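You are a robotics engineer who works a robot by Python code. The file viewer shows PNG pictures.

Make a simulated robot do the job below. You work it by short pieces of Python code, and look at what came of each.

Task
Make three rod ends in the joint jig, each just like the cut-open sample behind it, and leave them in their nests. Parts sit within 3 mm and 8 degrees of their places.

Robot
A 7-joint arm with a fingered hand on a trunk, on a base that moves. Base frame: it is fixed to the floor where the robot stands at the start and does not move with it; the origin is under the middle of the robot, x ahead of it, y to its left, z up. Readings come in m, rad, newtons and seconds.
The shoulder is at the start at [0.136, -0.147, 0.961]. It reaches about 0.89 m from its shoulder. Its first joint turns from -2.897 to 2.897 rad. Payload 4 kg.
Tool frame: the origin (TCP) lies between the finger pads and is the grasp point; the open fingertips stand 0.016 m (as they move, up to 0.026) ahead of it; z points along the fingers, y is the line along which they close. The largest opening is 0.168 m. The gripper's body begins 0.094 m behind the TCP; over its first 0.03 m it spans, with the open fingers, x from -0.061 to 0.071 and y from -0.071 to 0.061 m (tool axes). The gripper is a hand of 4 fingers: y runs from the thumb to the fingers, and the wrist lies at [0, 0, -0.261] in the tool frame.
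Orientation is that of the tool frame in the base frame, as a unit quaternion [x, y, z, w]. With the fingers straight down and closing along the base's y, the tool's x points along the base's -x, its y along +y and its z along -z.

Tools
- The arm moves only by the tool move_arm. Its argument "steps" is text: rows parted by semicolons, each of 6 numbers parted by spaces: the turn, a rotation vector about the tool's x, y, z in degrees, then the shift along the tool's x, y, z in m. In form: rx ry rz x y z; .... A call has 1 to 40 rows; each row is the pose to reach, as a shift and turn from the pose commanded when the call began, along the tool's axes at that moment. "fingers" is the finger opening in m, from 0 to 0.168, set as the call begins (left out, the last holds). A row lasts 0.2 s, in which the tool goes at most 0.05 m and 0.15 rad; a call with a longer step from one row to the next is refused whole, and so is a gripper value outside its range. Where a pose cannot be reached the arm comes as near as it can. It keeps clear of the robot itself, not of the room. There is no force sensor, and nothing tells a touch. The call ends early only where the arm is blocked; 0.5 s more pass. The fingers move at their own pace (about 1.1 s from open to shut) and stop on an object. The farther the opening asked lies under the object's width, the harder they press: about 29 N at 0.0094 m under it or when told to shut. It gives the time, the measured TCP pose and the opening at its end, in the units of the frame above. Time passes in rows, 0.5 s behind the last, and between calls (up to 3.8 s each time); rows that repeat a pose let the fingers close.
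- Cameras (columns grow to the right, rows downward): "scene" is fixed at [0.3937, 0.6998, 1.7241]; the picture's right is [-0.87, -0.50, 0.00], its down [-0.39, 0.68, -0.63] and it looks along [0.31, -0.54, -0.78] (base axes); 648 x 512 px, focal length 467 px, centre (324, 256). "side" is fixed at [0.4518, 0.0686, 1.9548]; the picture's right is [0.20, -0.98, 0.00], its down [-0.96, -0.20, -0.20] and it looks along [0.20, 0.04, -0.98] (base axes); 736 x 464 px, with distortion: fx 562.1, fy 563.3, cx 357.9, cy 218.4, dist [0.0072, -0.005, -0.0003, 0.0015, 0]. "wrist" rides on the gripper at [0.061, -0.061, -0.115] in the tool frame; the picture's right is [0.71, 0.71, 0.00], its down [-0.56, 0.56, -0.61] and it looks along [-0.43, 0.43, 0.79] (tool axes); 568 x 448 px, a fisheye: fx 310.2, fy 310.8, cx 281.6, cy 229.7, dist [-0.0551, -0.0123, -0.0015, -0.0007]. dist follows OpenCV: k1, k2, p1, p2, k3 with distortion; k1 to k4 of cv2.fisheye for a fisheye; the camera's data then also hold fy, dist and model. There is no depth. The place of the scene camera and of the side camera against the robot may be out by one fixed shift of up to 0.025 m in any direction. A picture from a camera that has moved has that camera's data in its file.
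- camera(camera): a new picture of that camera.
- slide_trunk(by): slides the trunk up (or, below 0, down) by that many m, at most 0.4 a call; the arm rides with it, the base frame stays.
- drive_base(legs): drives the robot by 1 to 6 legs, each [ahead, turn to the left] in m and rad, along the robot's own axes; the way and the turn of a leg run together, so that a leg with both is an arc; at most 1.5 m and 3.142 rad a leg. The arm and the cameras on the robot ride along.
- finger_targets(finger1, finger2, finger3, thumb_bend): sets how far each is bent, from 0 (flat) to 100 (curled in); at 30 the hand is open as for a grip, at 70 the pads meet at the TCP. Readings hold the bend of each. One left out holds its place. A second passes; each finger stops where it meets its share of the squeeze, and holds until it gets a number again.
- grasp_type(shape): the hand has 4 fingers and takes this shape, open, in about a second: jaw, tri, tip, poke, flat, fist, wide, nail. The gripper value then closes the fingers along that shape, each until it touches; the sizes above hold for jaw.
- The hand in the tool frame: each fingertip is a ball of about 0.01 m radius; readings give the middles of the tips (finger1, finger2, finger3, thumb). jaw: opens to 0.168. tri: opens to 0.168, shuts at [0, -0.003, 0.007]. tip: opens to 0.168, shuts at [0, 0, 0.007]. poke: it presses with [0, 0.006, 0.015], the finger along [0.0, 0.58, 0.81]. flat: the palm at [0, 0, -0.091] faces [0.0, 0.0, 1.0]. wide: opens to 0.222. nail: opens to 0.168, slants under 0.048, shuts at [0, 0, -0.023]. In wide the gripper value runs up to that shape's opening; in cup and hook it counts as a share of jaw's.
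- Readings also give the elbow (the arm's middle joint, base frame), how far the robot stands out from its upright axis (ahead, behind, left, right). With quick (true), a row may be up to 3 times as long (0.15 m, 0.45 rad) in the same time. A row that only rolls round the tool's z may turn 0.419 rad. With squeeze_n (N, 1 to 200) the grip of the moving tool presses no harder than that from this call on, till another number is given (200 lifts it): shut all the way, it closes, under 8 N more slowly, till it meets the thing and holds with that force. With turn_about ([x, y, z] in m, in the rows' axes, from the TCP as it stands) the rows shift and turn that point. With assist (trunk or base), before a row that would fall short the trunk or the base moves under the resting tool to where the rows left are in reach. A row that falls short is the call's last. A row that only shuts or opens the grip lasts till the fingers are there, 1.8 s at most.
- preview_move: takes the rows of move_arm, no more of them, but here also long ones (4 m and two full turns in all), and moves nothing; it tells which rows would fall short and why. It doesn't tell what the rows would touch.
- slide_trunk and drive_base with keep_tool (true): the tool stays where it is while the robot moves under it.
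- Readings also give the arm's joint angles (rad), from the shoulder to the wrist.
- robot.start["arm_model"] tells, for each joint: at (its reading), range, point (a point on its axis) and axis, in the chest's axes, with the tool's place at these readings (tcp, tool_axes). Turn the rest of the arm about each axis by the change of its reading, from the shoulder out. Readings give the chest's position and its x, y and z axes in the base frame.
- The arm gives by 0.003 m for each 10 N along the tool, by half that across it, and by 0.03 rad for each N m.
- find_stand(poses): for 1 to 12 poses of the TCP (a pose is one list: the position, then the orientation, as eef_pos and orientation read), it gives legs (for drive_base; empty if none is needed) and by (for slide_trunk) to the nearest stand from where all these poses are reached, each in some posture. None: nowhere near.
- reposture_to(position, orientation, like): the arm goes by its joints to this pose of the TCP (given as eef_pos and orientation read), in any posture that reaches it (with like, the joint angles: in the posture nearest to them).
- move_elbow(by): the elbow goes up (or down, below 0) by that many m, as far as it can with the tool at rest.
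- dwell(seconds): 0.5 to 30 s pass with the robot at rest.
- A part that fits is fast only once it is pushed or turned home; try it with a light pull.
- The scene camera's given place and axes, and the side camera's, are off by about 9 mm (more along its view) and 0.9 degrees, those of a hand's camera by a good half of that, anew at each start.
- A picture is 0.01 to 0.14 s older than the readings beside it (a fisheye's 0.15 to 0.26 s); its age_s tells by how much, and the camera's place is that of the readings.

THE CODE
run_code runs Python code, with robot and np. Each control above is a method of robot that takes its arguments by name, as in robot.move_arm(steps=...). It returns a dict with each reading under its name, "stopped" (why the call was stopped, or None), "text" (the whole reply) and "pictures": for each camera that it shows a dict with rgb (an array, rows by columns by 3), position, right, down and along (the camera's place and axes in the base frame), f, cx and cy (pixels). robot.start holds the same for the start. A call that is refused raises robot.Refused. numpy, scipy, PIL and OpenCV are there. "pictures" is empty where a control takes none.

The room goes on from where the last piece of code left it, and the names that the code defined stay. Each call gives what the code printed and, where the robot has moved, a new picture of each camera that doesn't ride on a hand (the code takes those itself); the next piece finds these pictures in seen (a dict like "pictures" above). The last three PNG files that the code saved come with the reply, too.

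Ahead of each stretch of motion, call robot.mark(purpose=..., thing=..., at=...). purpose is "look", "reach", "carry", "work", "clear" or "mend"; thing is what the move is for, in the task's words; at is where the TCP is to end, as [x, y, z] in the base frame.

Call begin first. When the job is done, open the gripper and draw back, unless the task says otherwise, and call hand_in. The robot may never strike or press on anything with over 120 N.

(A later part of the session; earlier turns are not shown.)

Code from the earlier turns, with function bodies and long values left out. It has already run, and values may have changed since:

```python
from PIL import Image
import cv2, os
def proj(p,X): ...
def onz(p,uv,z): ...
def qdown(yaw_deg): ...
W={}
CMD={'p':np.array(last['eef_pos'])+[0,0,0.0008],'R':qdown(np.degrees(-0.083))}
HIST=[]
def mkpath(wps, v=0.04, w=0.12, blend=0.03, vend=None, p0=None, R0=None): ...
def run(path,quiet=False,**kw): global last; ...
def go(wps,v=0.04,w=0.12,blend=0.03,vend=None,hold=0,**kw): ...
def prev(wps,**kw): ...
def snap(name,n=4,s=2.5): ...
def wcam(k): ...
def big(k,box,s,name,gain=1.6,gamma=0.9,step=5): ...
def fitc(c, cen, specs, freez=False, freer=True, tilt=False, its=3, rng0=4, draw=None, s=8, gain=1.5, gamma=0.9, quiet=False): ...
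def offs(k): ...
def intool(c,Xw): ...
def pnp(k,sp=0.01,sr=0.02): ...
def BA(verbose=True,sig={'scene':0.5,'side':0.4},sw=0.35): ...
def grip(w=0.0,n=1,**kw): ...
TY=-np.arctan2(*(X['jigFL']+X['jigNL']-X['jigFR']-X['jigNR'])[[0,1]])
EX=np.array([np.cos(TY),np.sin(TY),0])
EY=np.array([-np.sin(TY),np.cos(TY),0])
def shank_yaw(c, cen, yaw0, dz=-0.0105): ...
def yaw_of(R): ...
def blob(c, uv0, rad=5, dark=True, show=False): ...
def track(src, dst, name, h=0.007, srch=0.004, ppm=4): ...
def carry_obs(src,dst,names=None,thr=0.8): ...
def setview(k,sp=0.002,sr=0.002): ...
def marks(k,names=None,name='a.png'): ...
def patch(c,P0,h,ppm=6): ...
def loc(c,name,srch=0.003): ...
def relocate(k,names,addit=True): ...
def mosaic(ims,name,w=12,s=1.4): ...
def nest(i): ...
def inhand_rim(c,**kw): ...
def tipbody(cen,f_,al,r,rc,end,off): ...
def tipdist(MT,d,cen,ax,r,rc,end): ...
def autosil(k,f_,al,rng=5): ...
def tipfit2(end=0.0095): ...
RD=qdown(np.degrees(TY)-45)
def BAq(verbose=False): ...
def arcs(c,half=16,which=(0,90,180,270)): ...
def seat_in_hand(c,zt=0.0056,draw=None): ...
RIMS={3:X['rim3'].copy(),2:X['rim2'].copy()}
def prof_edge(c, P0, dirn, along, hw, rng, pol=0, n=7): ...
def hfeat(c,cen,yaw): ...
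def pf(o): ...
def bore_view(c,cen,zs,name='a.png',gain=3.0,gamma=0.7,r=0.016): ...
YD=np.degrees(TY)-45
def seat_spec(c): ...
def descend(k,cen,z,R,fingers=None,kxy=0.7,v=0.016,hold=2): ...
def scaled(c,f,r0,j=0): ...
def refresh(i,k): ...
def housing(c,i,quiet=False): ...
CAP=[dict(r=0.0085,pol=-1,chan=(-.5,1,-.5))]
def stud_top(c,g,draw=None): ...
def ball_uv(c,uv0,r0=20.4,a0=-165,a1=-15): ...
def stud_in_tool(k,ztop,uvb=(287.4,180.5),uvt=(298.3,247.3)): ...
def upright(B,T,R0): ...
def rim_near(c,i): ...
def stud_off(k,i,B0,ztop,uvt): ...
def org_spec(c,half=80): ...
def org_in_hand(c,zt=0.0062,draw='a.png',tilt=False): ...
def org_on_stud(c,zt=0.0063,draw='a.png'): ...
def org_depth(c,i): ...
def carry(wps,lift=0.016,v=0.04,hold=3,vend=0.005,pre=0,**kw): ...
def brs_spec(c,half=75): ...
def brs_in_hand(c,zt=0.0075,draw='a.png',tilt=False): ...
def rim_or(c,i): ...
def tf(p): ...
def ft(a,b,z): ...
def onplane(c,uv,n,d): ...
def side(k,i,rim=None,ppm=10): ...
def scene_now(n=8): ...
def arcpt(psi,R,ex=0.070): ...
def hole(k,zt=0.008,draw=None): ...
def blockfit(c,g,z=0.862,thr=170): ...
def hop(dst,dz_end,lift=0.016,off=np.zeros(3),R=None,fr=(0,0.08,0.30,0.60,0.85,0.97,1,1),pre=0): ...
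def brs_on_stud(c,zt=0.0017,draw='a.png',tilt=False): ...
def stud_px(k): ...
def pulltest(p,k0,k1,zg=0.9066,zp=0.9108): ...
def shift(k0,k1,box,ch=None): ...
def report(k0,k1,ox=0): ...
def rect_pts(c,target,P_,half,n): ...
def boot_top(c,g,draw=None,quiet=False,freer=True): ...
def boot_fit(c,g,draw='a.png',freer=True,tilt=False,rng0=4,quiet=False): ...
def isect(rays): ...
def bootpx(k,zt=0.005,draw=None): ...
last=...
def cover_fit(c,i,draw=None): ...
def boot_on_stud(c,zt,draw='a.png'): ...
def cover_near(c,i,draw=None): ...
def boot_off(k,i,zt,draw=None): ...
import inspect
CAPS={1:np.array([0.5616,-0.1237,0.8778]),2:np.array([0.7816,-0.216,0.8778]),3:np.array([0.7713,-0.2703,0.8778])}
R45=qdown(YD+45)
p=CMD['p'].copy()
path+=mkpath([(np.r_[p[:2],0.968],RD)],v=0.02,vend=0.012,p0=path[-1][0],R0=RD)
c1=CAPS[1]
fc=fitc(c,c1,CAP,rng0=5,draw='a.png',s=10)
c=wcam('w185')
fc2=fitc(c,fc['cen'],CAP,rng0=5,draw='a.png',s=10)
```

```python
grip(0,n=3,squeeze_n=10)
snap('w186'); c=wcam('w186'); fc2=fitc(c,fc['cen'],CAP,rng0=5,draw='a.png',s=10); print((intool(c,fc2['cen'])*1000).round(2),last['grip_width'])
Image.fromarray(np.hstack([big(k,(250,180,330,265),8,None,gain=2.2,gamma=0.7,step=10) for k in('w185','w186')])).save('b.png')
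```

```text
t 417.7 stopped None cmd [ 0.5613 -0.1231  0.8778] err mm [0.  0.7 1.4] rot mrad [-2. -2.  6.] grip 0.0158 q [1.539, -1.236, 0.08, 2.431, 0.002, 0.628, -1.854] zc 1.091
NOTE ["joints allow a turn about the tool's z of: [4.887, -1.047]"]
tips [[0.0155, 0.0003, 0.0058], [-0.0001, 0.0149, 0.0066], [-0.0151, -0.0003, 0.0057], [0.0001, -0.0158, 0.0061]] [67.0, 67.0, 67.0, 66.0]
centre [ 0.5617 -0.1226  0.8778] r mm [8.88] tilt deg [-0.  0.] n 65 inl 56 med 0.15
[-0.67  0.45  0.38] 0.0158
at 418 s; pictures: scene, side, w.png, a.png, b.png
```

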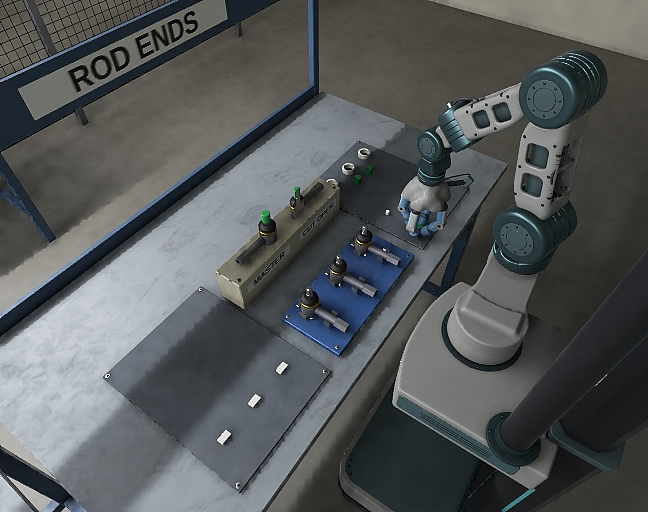

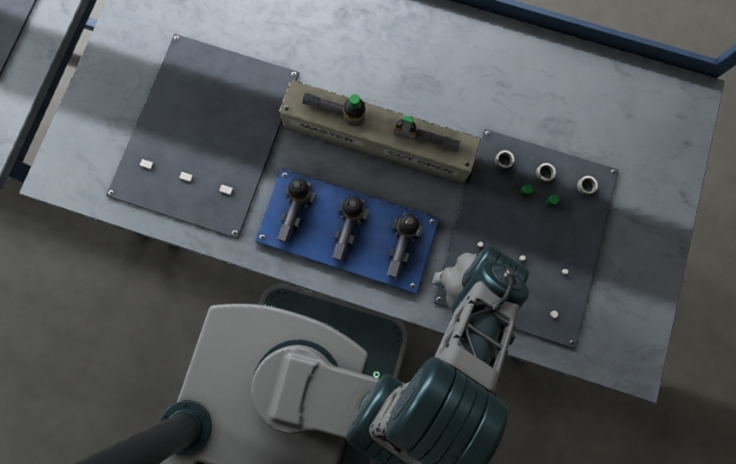

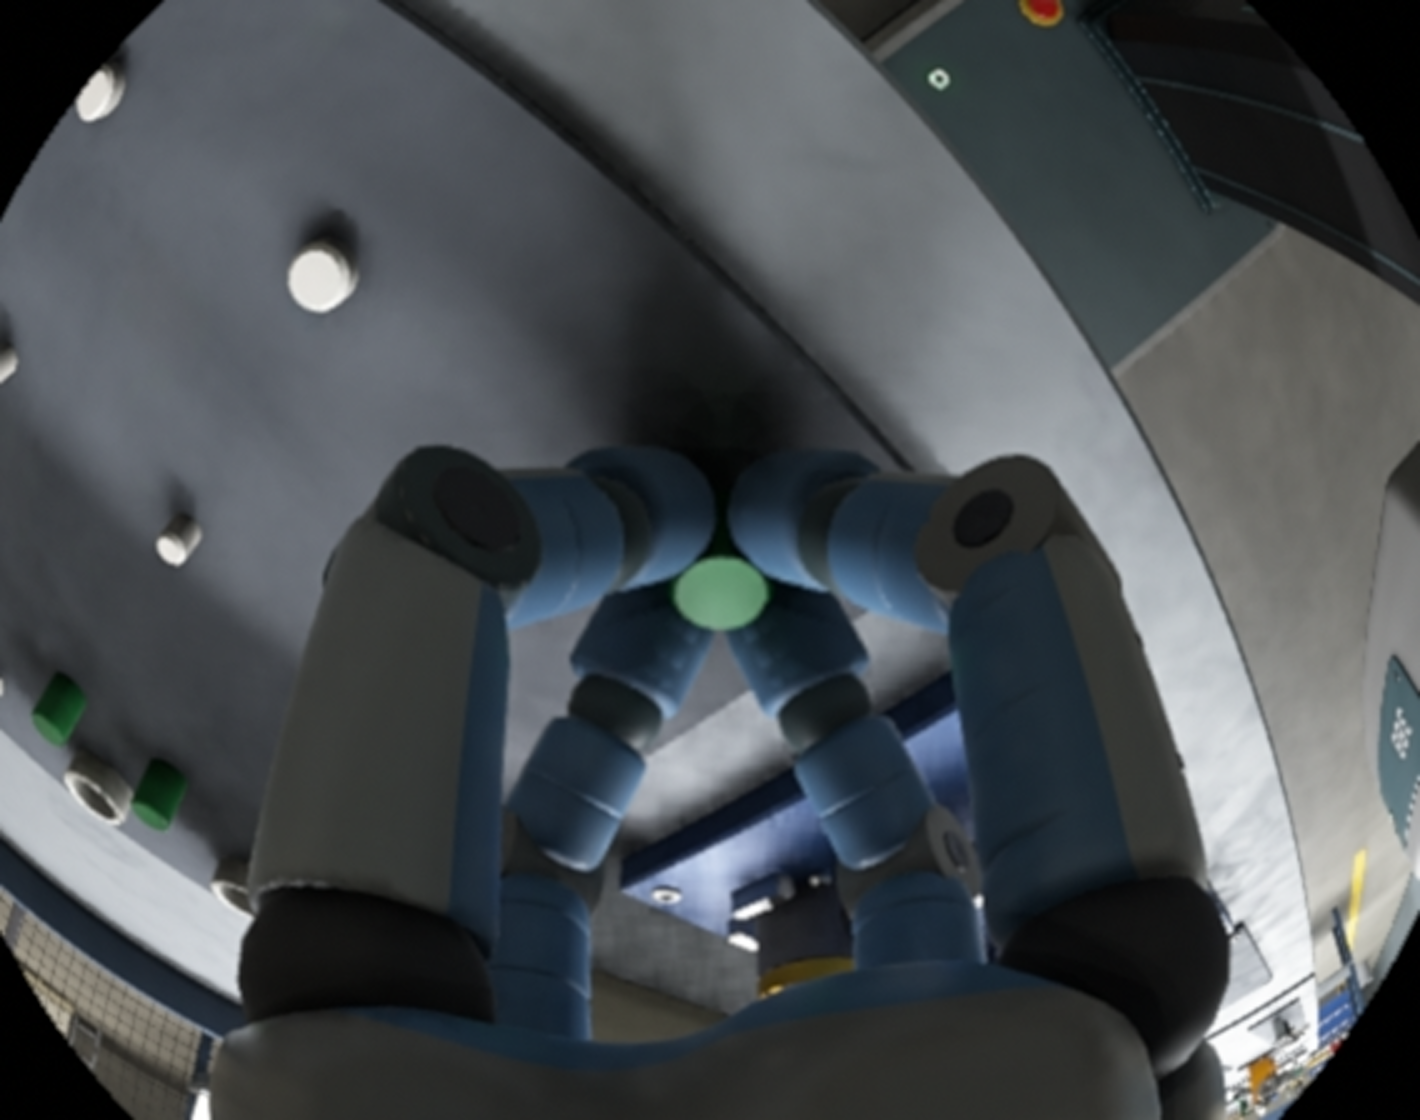

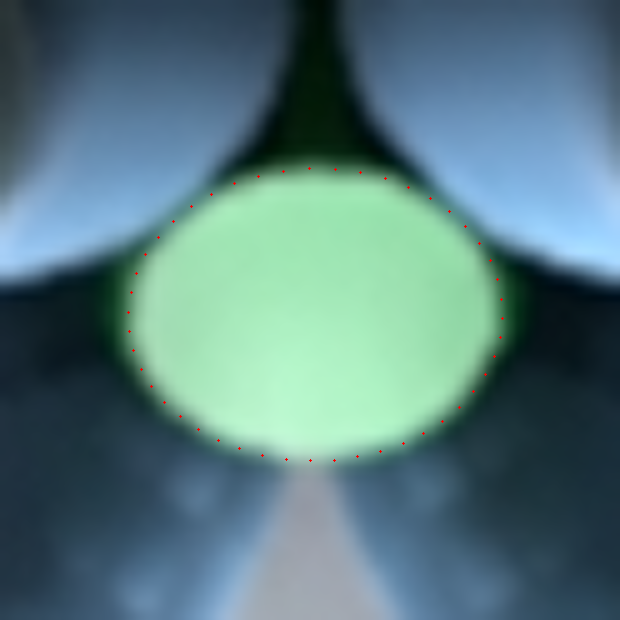

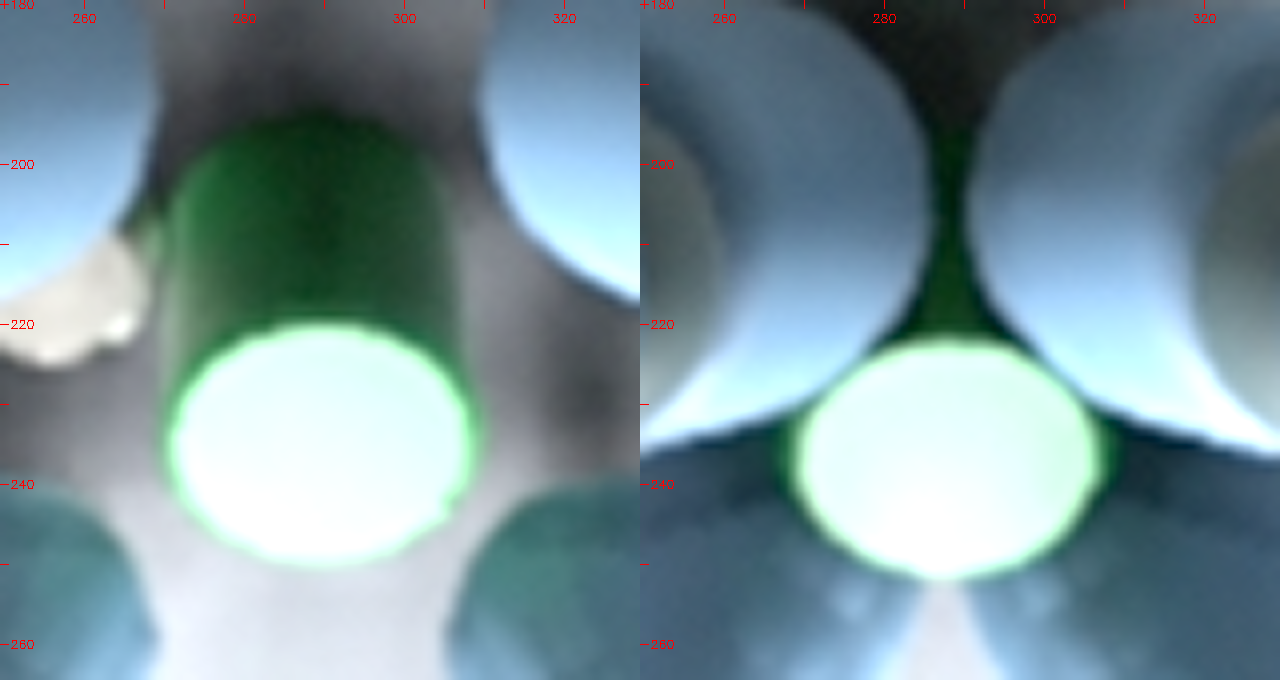

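```python
n3=RIMS[3][:2]
robot.mark(purpose='carry',thing='green cap',at=[float(n3[0]),float(n3[1]),0.945])
p=CMD['p'].copy()
carry([(np.r_[p[:2]+[0.008,0.008],0.96],qdown(YD+36)),(np.r_[n3+[-0.025,-0.035],1.012],qdown(YD+6)),(np.r_[n3,1.012],RD),(np.r_[n3,1.003],RD)],v=0.04,hold=3)
snap('w187'); c=wcam('w187')
g=c['tool'][0]+c['tool'][1].apply([0,0,-0.0006]); fc3=fitc(c,g,CAP,rng0=4,draw=None); print('cap top px',proj(c,fc3['cen'])[0].round(2),(intool(c,fc3['cen'])*1000).round(2), 'was',proj(wcam('w186'),fc2['cen'])[0].round(2))
st=stud_top(c,np.r_[n3,0.9433],draw='a.png'); print(st,c['tool'][0],last['fingertips'])
Image.fromarray(big('w187',(240,110,340,265),7,None,gain=1.6,gamma=0.75,step=10)).save('b.png')
```

```text
t 421.4 stopped None cmd [0.6582 0.0002 1.003 ] err mm [-1.9  0.2 -0.3] rot mrad [4. 0. 4.] grip 0.0158 q [1.223, -1.379, -0.11, 2.128, -0.003, 1.122, -0.604] zc 1.0902
NOTE ["joints allow a turn about the tool's z of: [3.665, -2.269]"]
centre [ 0.6572 -0.0004  1.003 ] r mm [8.81] tilt deg [-0.  0.] n 67 inl 52 med 0.21
cap top px [287.89 237.72] [-0.27 -0.12 -0.6 ] was [288.09 237.53]
centre [0.6566 0.0006 0.9425] r mm [5.8] tilt deg [-0. -0.] n 38 inl 35 med 0.21
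stud top in tool [ 0.7 -0.1 59.9]
[0.6566 0.0006 0.9433] [ 0.6571 -0.0001  1.0024] [[0.0155, 0.0003, 0.0058], [-0.0001, 0.0149, 0.0066], [-0.0151, -0.0003, 0.0057], [0.0001, -0.0158, 0.0061]]
at 421 s; pictures: scene, side, w.png, a.png, b.png
```

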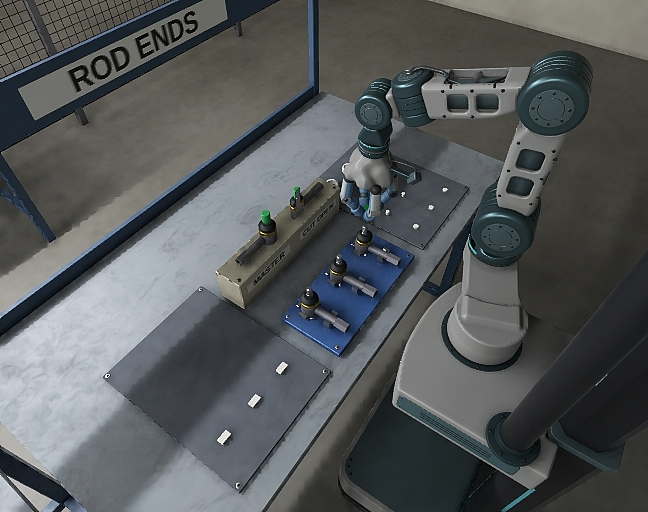

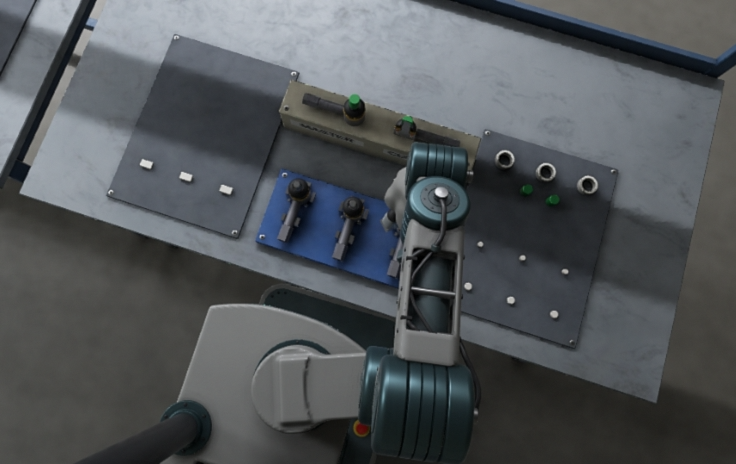

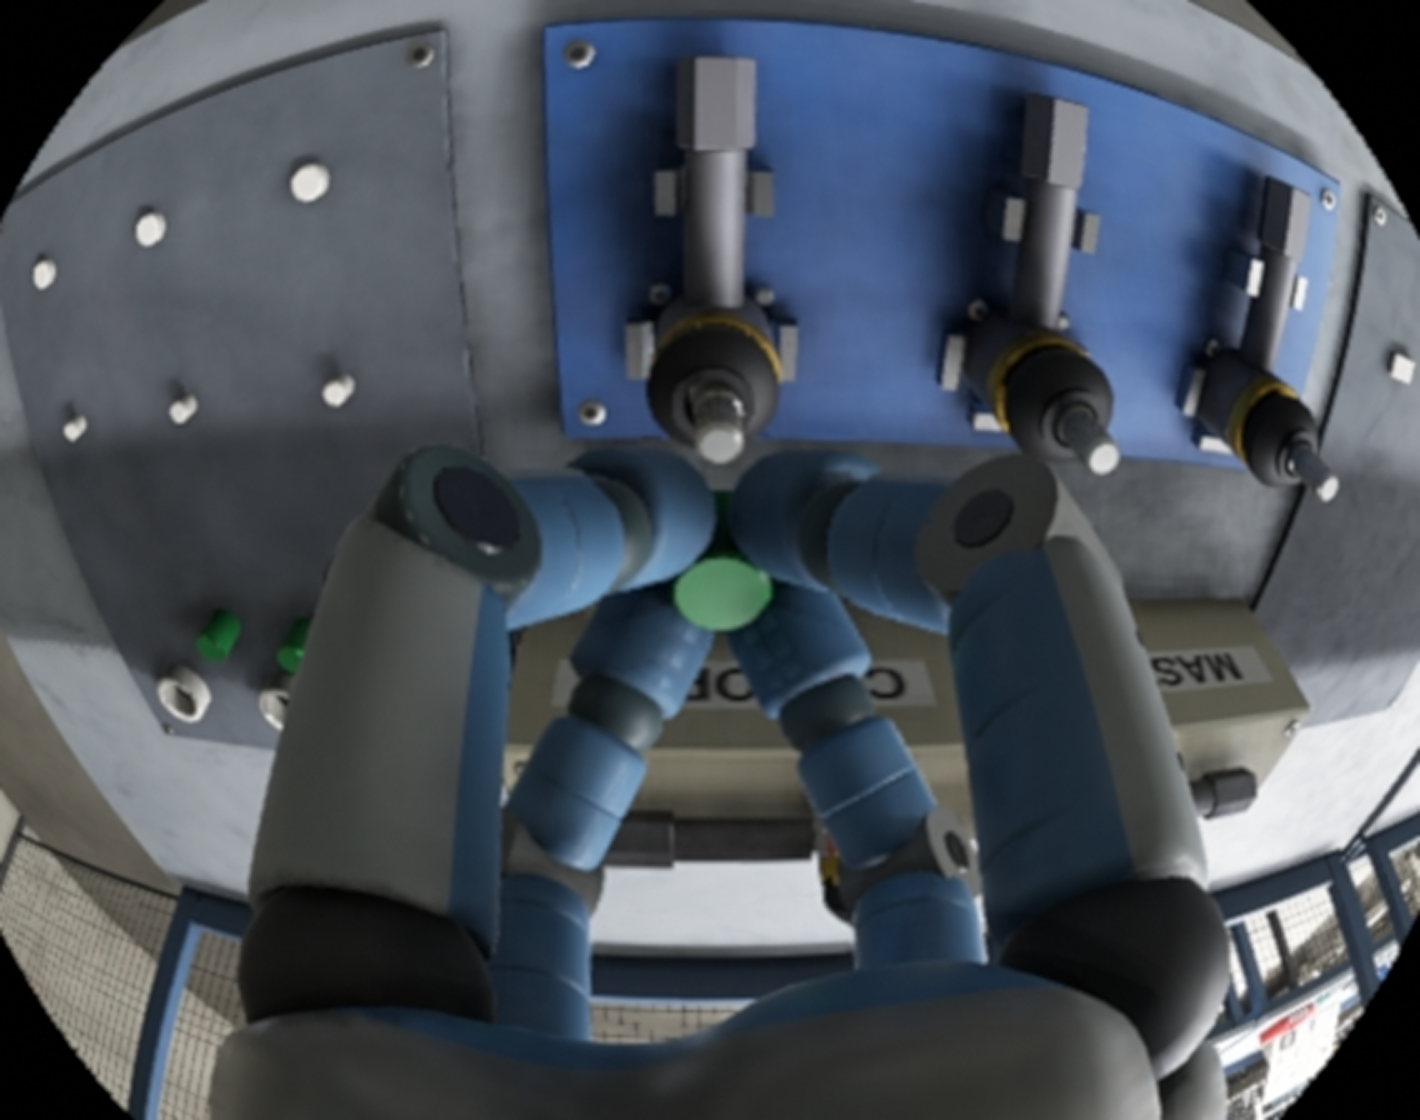

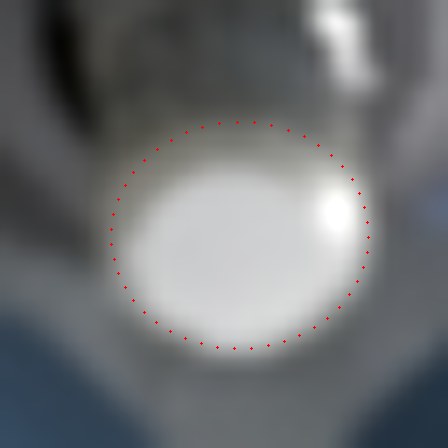

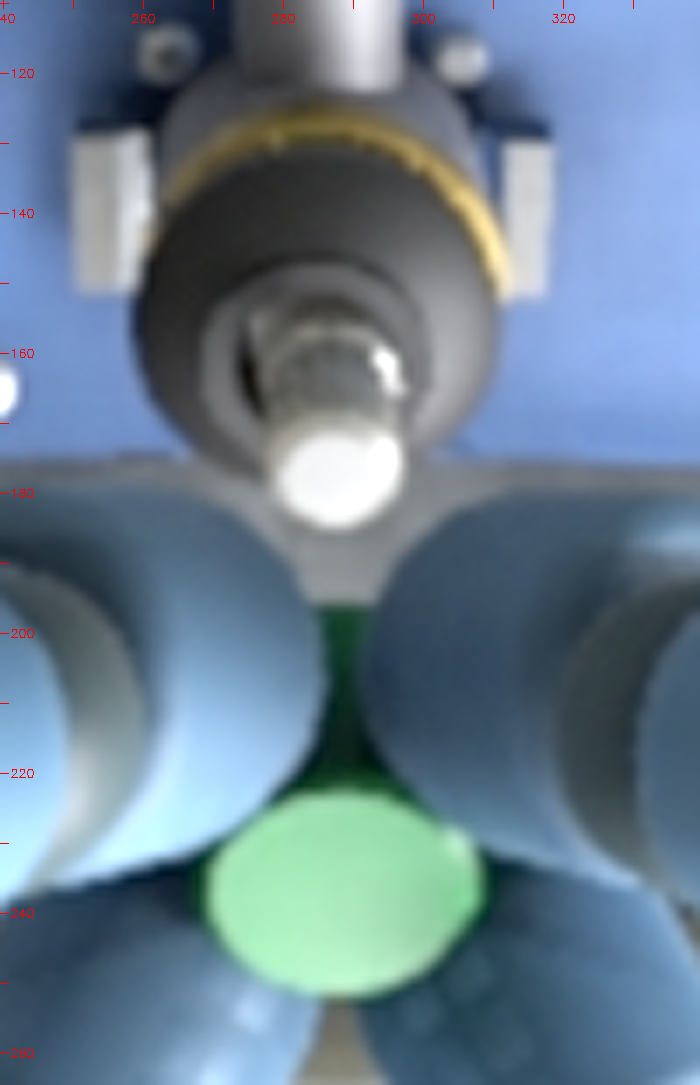

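```python
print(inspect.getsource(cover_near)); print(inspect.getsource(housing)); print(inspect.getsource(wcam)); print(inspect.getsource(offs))
def neck_near(c,i,draw=None,g=None):
    y=np.degrees(TY)
    g=np.r_[RIMS[i][:2],0.9208] if g is None else g
    f=fitc(c,g,[dict(r=0.0115,pol=-1,ming=1,ang=[(y+115,y+245)])],rng0=4,its=4,freer=False,draw=draw,s=10,gain=2.0); return f['cen']
def gedge(k,x=288,y0=188,y1=204):
    im=W[k]['rgbf'][y0:y1,x-1:x+2].mean(1); g=(im[:,1]-0.5*(im[:,0]+im[:,2]))/(im.sum(1)+10)
    h=(g[:2].mean()+g[-4:].mean())/2; j=np.argmax(g>h); return y0+j-1+(h-g[j-1])/(g[j]-g[j-1])
for k in('w185','w186','w187'): print(k,gedge(k,289 if k=='w185' else 288))
c=wcam('w187'); nn=neck_near(c,3,draw='a.png'); cn=cover_near(c,3); hh=housing(c,3,quiet=True)
for nm,q in dict(neck=nn,cover=cn,housing=hh).items(): print(nm,'stud - it',((tf(st)-tf(q))[0,:2]*1000).round(2))
# cap geometry from the free-standing view
c5=wcam('w185'); top5=fitc(c5,fc['cen'],CAP,rng0=5,draw=None)['cen']
for ztop in(0.8778,0.8785,0.879):
    t5=onz(c5,proj(c5,top5),ztop)[0]; b5=onz(c5,np.array([[289,gedge('w185',289)]]),0.8555)[0]; print(ztop,'r bottom',np.linalg.norm((t5-b5)[:2])*1000,(intool(c5,t5)*1000).round(2))
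```

```text
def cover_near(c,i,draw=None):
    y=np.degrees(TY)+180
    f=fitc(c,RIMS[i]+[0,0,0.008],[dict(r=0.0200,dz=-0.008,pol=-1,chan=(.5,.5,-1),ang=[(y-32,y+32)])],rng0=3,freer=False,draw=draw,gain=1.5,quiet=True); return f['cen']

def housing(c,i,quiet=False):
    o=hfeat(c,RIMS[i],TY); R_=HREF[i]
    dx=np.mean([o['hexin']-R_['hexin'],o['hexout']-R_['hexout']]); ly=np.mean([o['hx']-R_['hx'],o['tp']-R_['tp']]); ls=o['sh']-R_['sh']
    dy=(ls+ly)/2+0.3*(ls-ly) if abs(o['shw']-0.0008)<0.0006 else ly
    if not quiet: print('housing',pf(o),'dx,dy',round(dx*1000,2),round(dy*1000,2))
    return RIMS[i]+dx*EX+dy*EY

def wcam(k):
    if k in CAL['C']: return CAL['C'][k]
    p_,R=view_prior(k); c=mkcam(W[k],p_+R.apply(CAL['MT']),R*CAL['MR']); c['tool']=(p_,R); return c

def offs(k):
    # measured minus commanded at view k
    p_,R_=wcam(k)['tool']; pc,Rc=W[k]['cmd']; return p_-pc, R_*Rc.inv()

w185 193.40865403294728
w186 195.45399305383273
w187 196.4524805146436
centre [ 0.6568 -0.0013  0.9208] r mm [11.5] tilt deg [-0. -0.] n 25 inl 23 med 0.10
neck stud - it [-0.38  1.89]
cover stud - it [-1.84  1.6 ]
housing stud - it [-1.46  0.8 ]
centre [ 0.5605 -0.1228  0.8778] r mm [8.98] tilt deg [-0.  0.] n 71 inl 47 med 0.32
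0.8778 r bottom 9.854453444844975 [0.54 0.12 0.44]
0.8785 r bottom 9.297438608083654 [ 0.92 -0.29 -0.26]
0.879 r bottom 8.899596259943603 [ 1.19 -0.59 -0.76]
at 421 s; pictures: a.png
```

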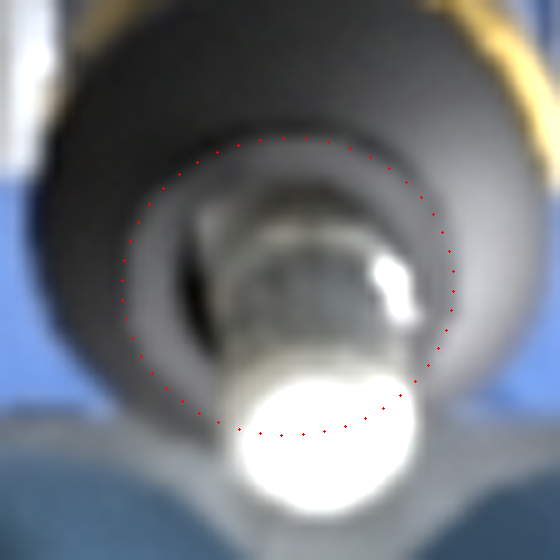

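```python
REL={3:dict(neck=st-nn,cover=st-cn,housing=st-hh)}
def capbot(c,rad=-0.0005,lat=-0.00025,z=0.0226):
    return c['tool'][0]+c['tool'][1].apply([(rad+lat)/2**.5,(-rad+lat)/2**.5,z])
def cap_off(k,i,cb,draw='a.png'):
    c=wcam(k); F=dict(neck=neck_near(c,i,draw=draw),cover=cover_near(c,i),housing=housing(c,i,quiet=True)); b=capbot(c,*cb)
    D=np.array([(tf(F[n]+REL[i][n])-tf(b))[0,:2] for n in F]); print(k,'stud - cap by neck/cover/housing',(D*1000).round(2).tolist(),'cap bottom z',b[2].round(4),'offs',offs(k)[0]); return D
CB=(-0.0005,-0.00025,0.0226)
d=st-capbot(c,*CB); print((tf(st)-tf(capbot(c,*CB)))*1000)
p=CMD['p'].copy(); p[:2]+=0.8*d[:2]
go([(np.r_[p[:2],0.99],RD),(np.r_[p[:2],0.970],RD)],v=0.012,vend=0.004,blend=0.004,hold=2)
snap('w188'); D=cap_off('w188',3,CB); print(gedge('w188'))
Image.fromarray(big('w188',(240,110,340,265),7,None,gain=1.6,gamma=0.75,step=10)).save('b.png')
```

```text
[[ -1.0854   0.8457 -36.4534]]
t 422.9 stopped None cmd [0.6574 0.001  0.97  ] err mm [1.2 0.6 0.7] rot mrad [4. 0. 4.] grip 0.0158 q [1.222, -1.381, -0.061, 2.197, -0.003, 1.004, -0.6] zc 1.0902
NOTE ["joints allow a turn about the tool's z of: [3.665, -2.269]"]
centre [ 0.6578 -0.0008  0.9208] r mm [11.5] tilt deg [-0. -0.] n 26 inl 24 med 0.16
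w188 stud - cap by neck/cover/housing [[-1.0, -0.27], [-2.08, -2.97], [-1.47, -0.19]] cap bottom z 0.9485 offs [0.0007 0.0005 0.0011]
196.07131651175024
at 423 s; pictures: scene, side, w.png, a.png, b.png
```

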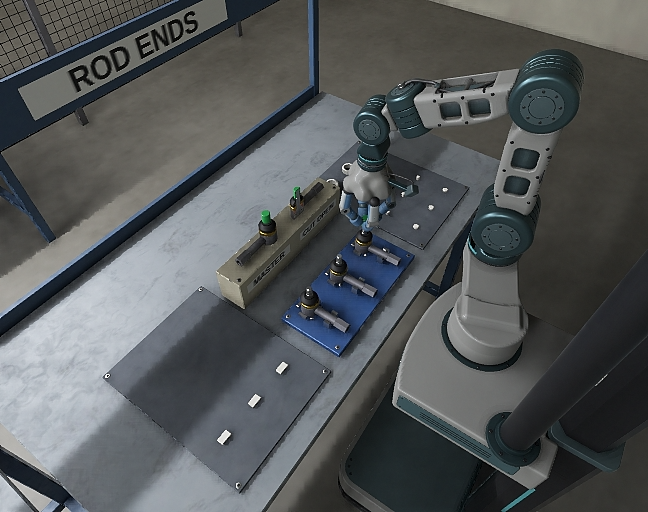

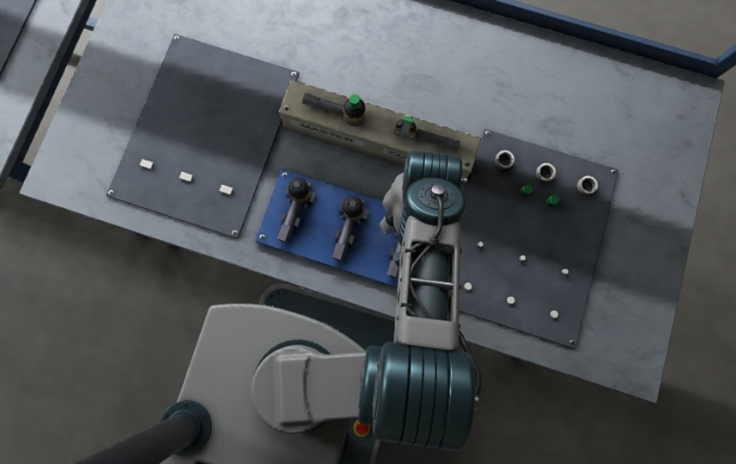

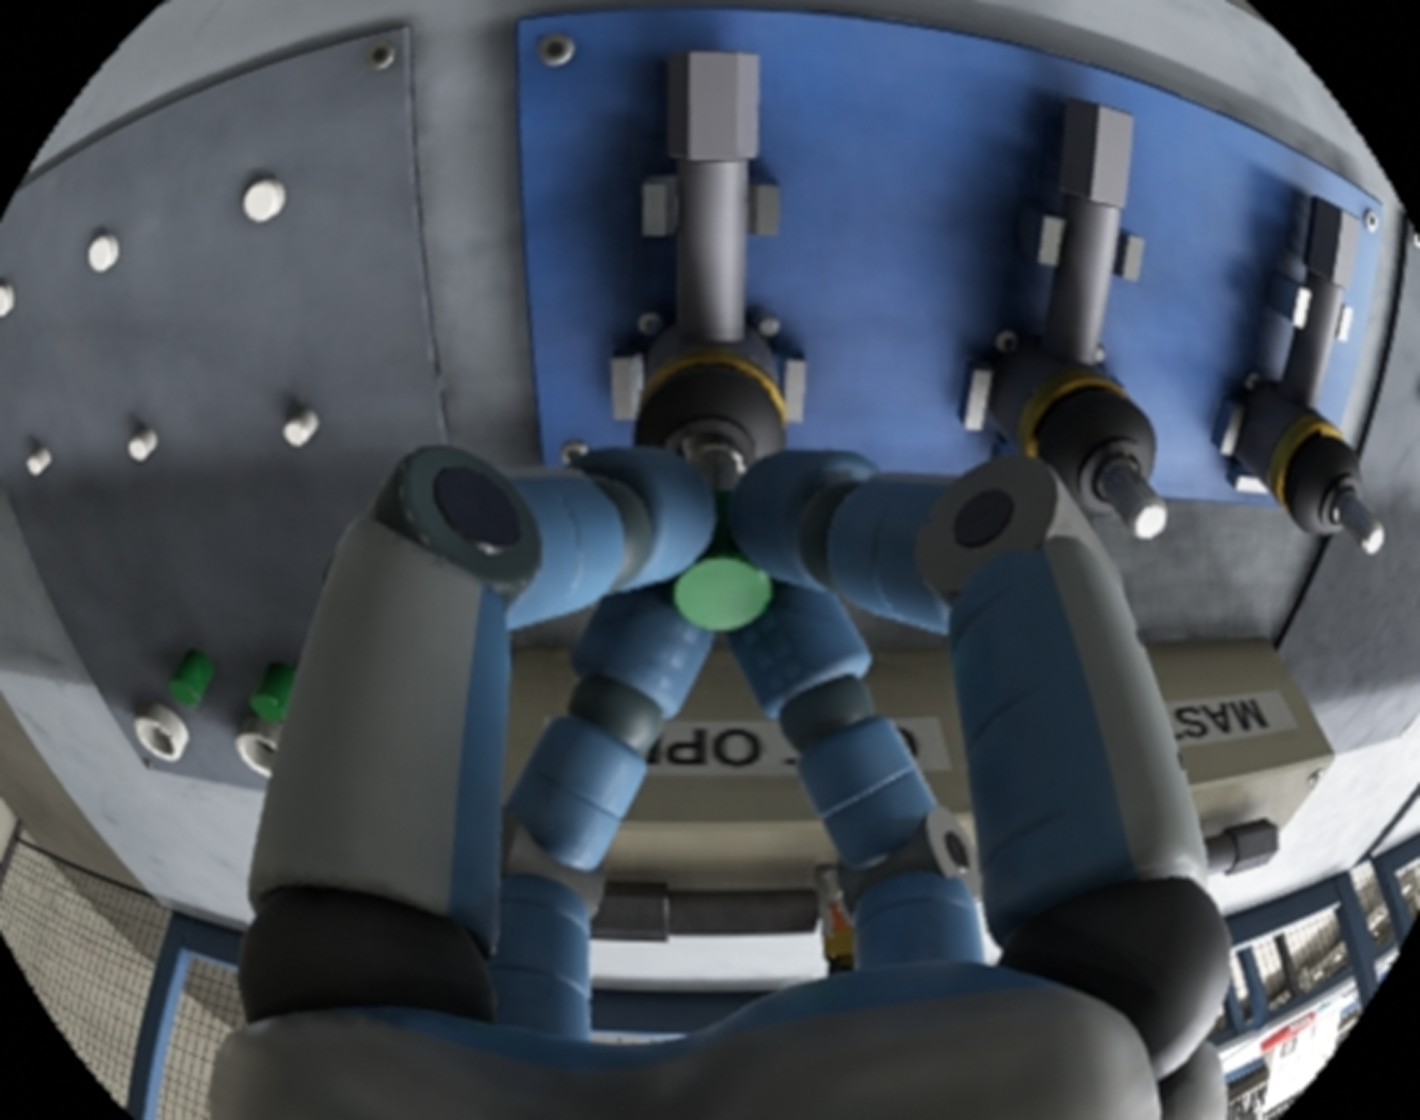

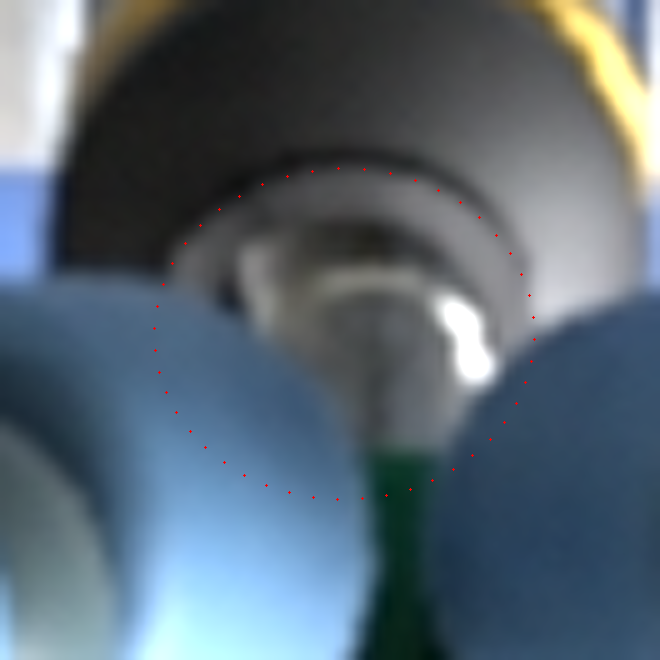

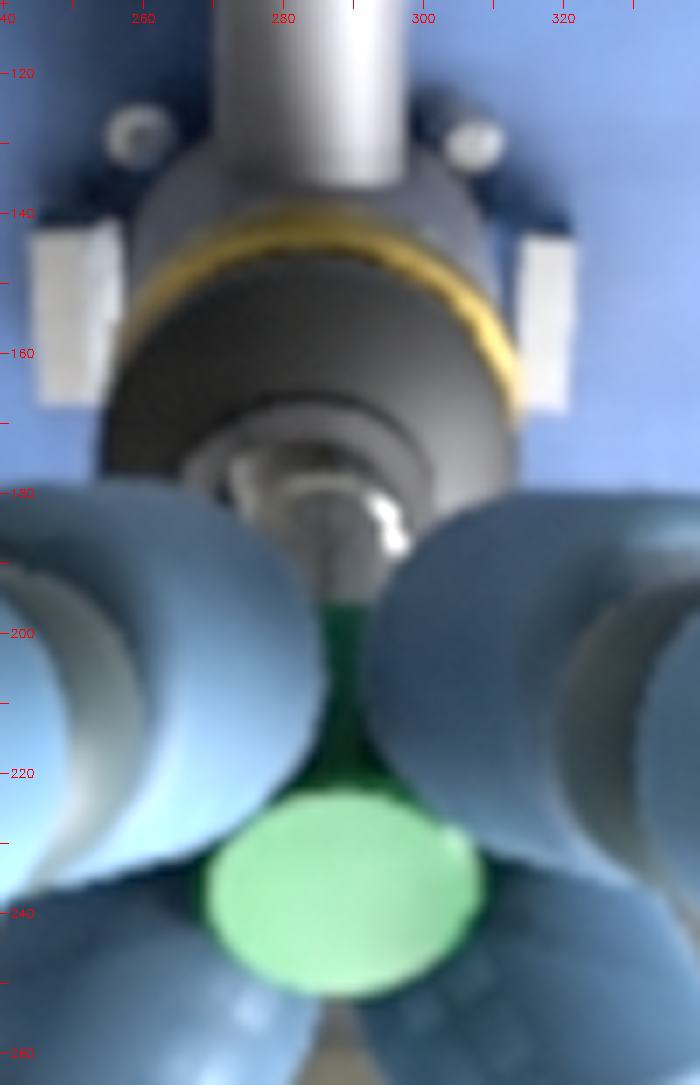

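```python
p=CMD['p'].copy(); p[:2]+=(-0.0012*EX-0.0002*EY)[:2]
run([(np.r_[p[:2],z],RD) for z in(0.969,0.9675,0.966,0.9645,0.963,0.9615,0.9615,0.9615)])
snap('w189'); D=cap_off('w189',3,CB); c=wcam('w189'); g=c['tool'][0]+c['tool'][1].apply([0,0,-0.0006]); fc3=fitc(c,g,CAP,rng0=4,draw=None); print('cap top px',proj(c,fc3['cen'])[0].round(2),gedge('w189'),last['fingertips'])
Image.fromarray(np.hstack([big(k,(240,110,340,265),6,None,gain=1.6,gamma=0.75,step=10) for k in('w188','w189')])).save('b.png')
```

```text
t 424.6 stopped None cmd [0.6562 0.0009 0.9615] err mm [-0.2  0.8  3.1] rot mrad [ 1. -7.  2.] grip 0.0171 q [1.223, -1.386, -0.058, 2.222, -0.002, 0.974, -0.597] zc 1.0903
NOTE ["joints allow a turn about the tool's z of: [3.665, -2.269]"]
centre [ 0.6586 -0.0004  0.9208] r mm [11.5] tilt deg [-0. -0.] n 23 inl 22 med 0.10
w189 stud - cap by neck/cover/housing [[1.53, -0.57], [1.25, 3.71], [1.08, -0.8]] cap bottom z 0.9417 offs [0.0002 0.0016 0.0028]
centre [0.6565 0.0023 0.9649] r mm [9.26] tilt deg [-0.  0.] n 71 inl 55 med 0.18
cap top px [287.97 237.82] 197.33405208240015 [[0.0155, 0.0003, 0.0058], [-0.0001, 0.0149, 0.0066], [-0.0151, -0.0003, 0.0057], [0.0006, -0.0175, 0.0044]]
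at 425 s; pictures: scene, side, w.png, a.png, b.png
```

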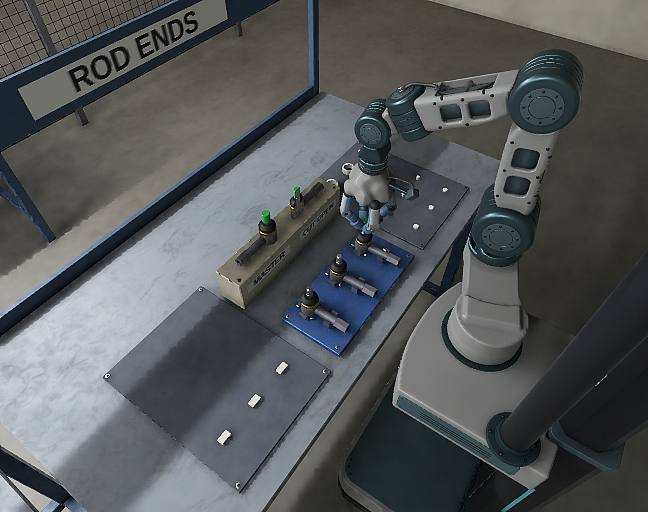

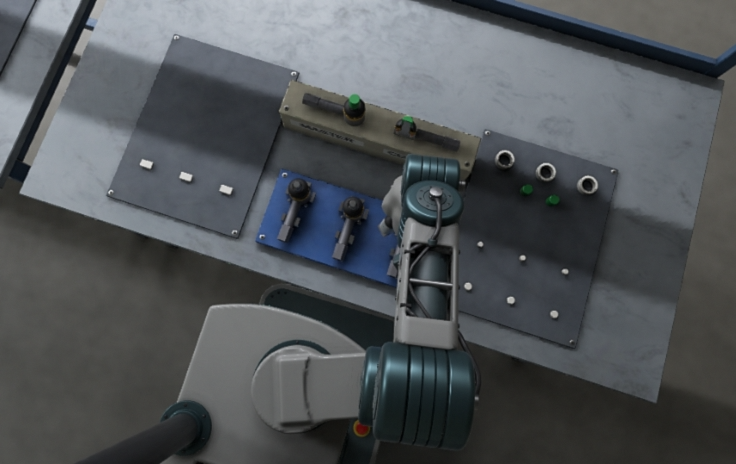

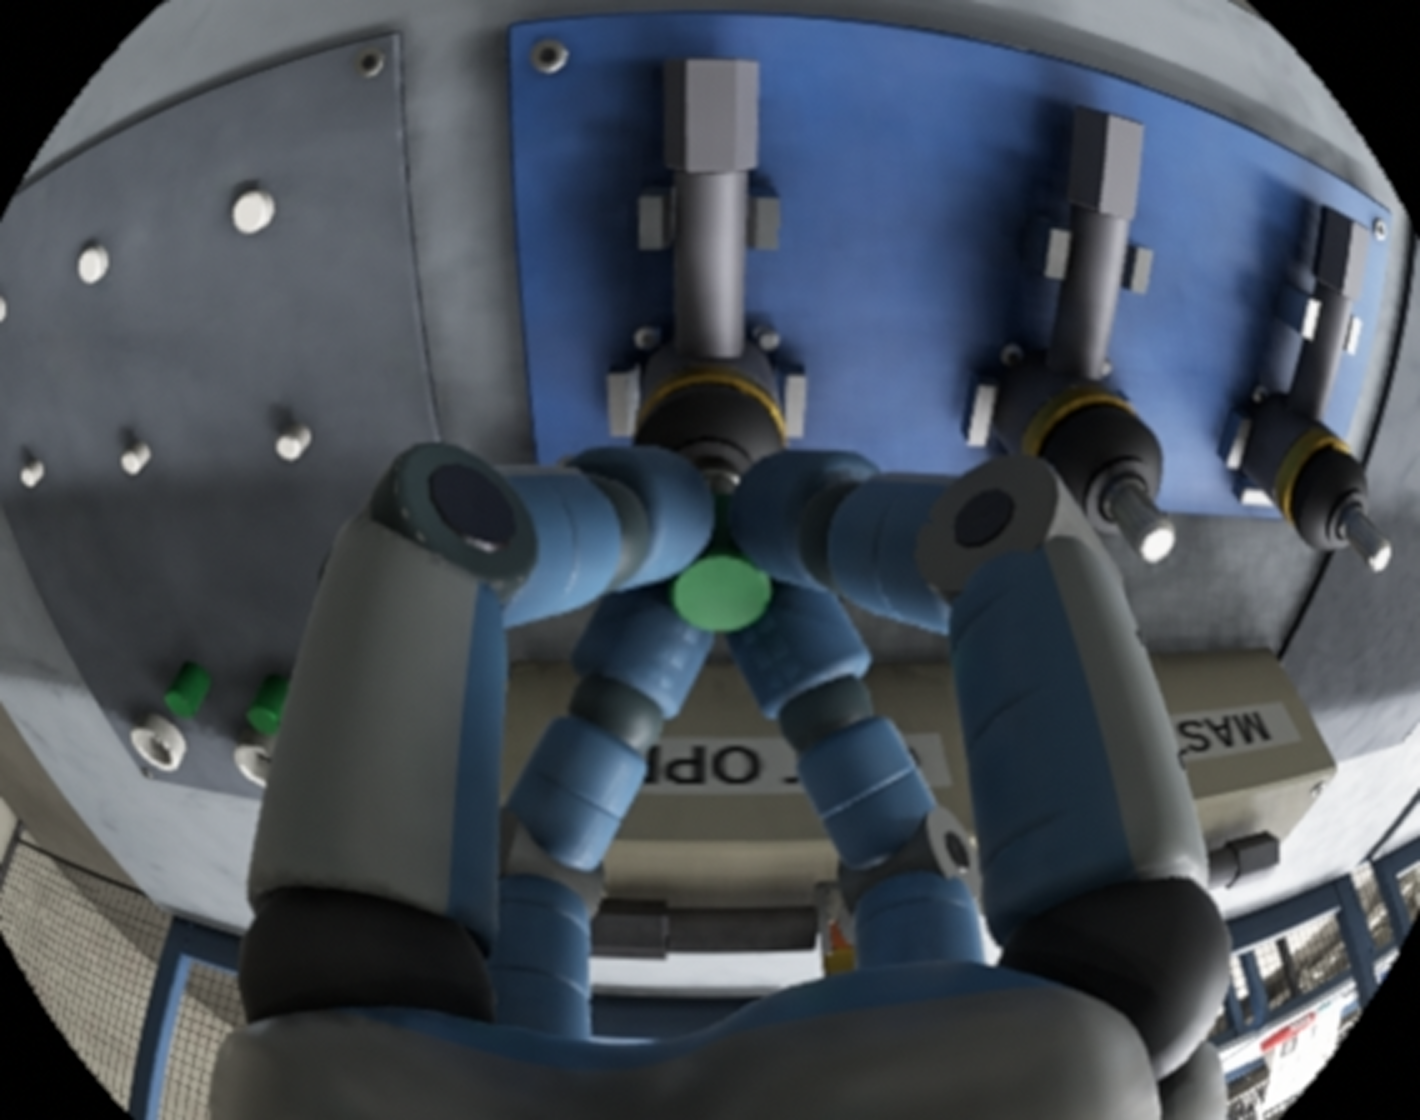

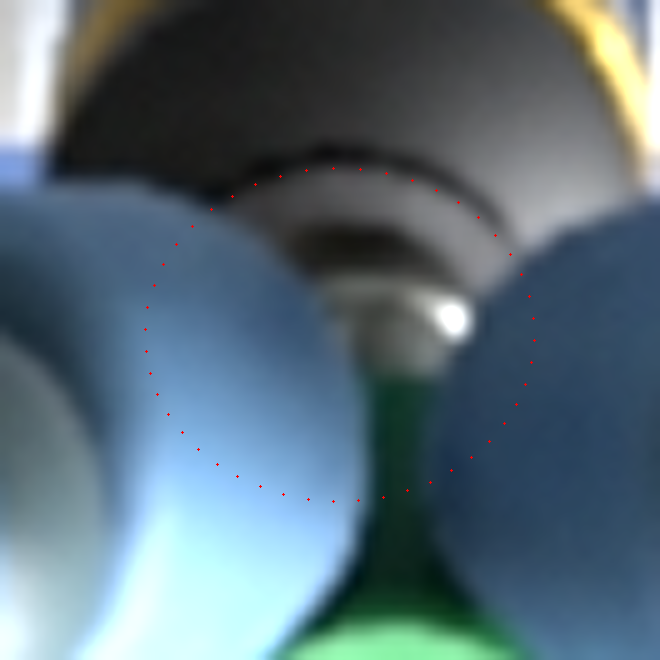

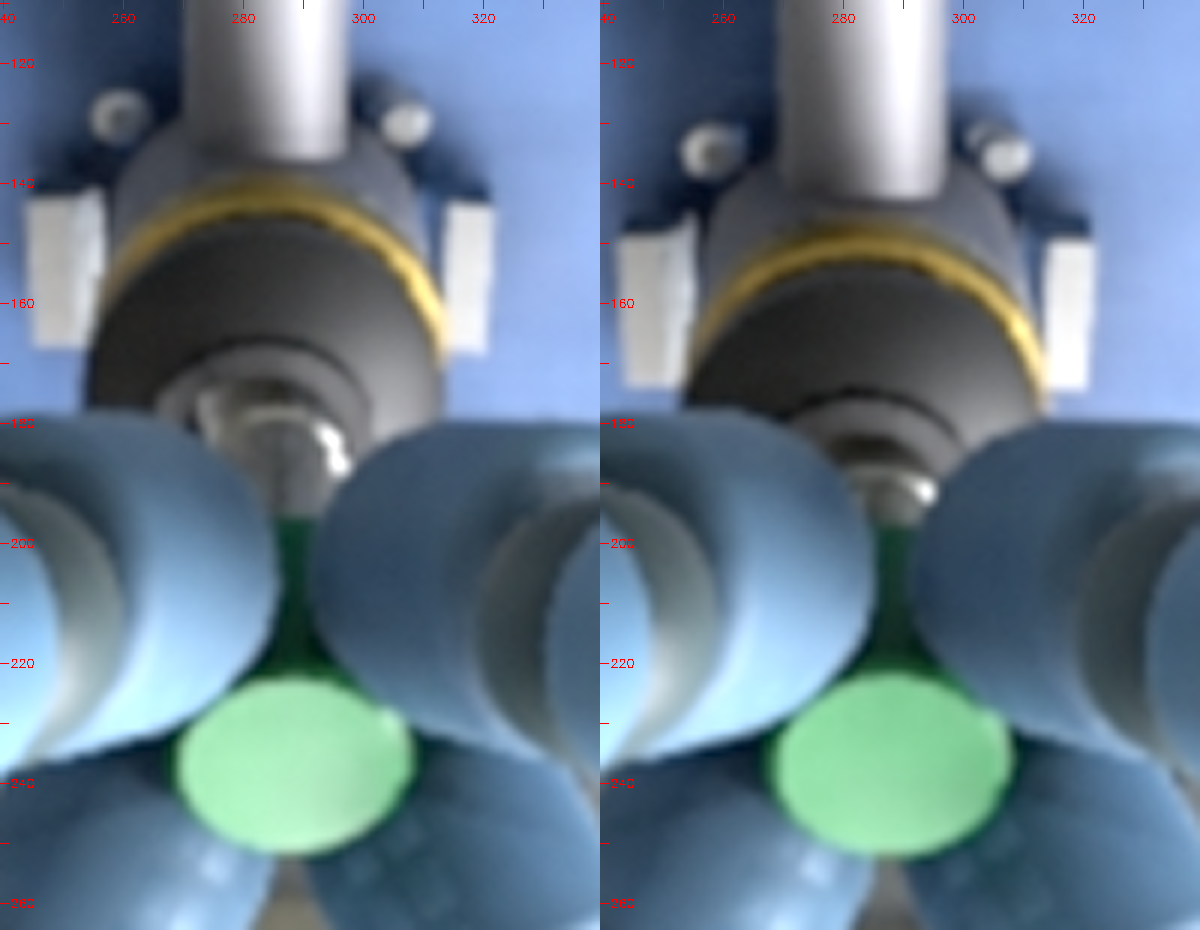

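```python
p=CMD['p'].copy(); p1=p.copy(); p1[:2]+=(0.0012*EX-0.0006*EY)[:2]
run([((p+p1)/2+[0,0,0.0005],RD),(p1+[0,0,0.0005],RD),(p1,RD),(p1-[0,0,0.0005],RD),(p1-[0,0,0.0005],RD),(p1-[0,0,0.0005],RD)])
def capstate(k,i,prevk=None):
    D=cap_off(k,i,CB); c=wcam(k); g=c['tool'][0]+c['tool'][1].apply([0,0,-0.0006]); f_=fitc(c,g,CAP,rng0=4,draw=None,quiet=True); print('cap top px',proj(c,f_['cen'])[0].round(2),'r',f_['r'].round(5),'gedge',round(gedge(k),2),W[k]['r']['fingertips'])
    Image.fromarray(np.hstack([big(q,(240,110,340,265),6,None,gain=1.6,gamma=0.75,step=10) for q in([prevk,k] if prevk else [k])])).save('b.png'); return D
snap('w190'); D=capstate('w190',3,'w189')
```

```text
t 426.3 stopped None cmd [0.6573 0.0002 0.961 ] err mm [-1.3  1.9  2.6] rot mrad [ 3. -4.  4.] grip 0.0166 q [1.223, -1.382, -0.056, 2.218, -0.002, 0.974, -0.6] zc 1.0902
NOTE ["joints allow a turn about the tool's z of: [3.665, -2.269]"]
centre [0.6577 0.     0.9208] r mm [11.5] tilt deg [-0. -0.] n 24 inl 23 med 0.10
w190 stud - cap by neck/cover/housing [[0.61, 0.09], [-0.12, -0.36], [0.21, -0.08]] cap bottom z 0.9413 offs [-0.001   0.002   0.0029]
cap top px [287.92 237.78] r [0.0093] gedge 197.11 [[0.0155, 0.0003, 0.0058], [-0.0001, 0.0149, 0.0066], [-0.0151, -0.0003, 0.0057], [0.0, -0.0164, 0.0062]]
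at 426 s; pictures: scene, side, w.png, a.png, b.png
```

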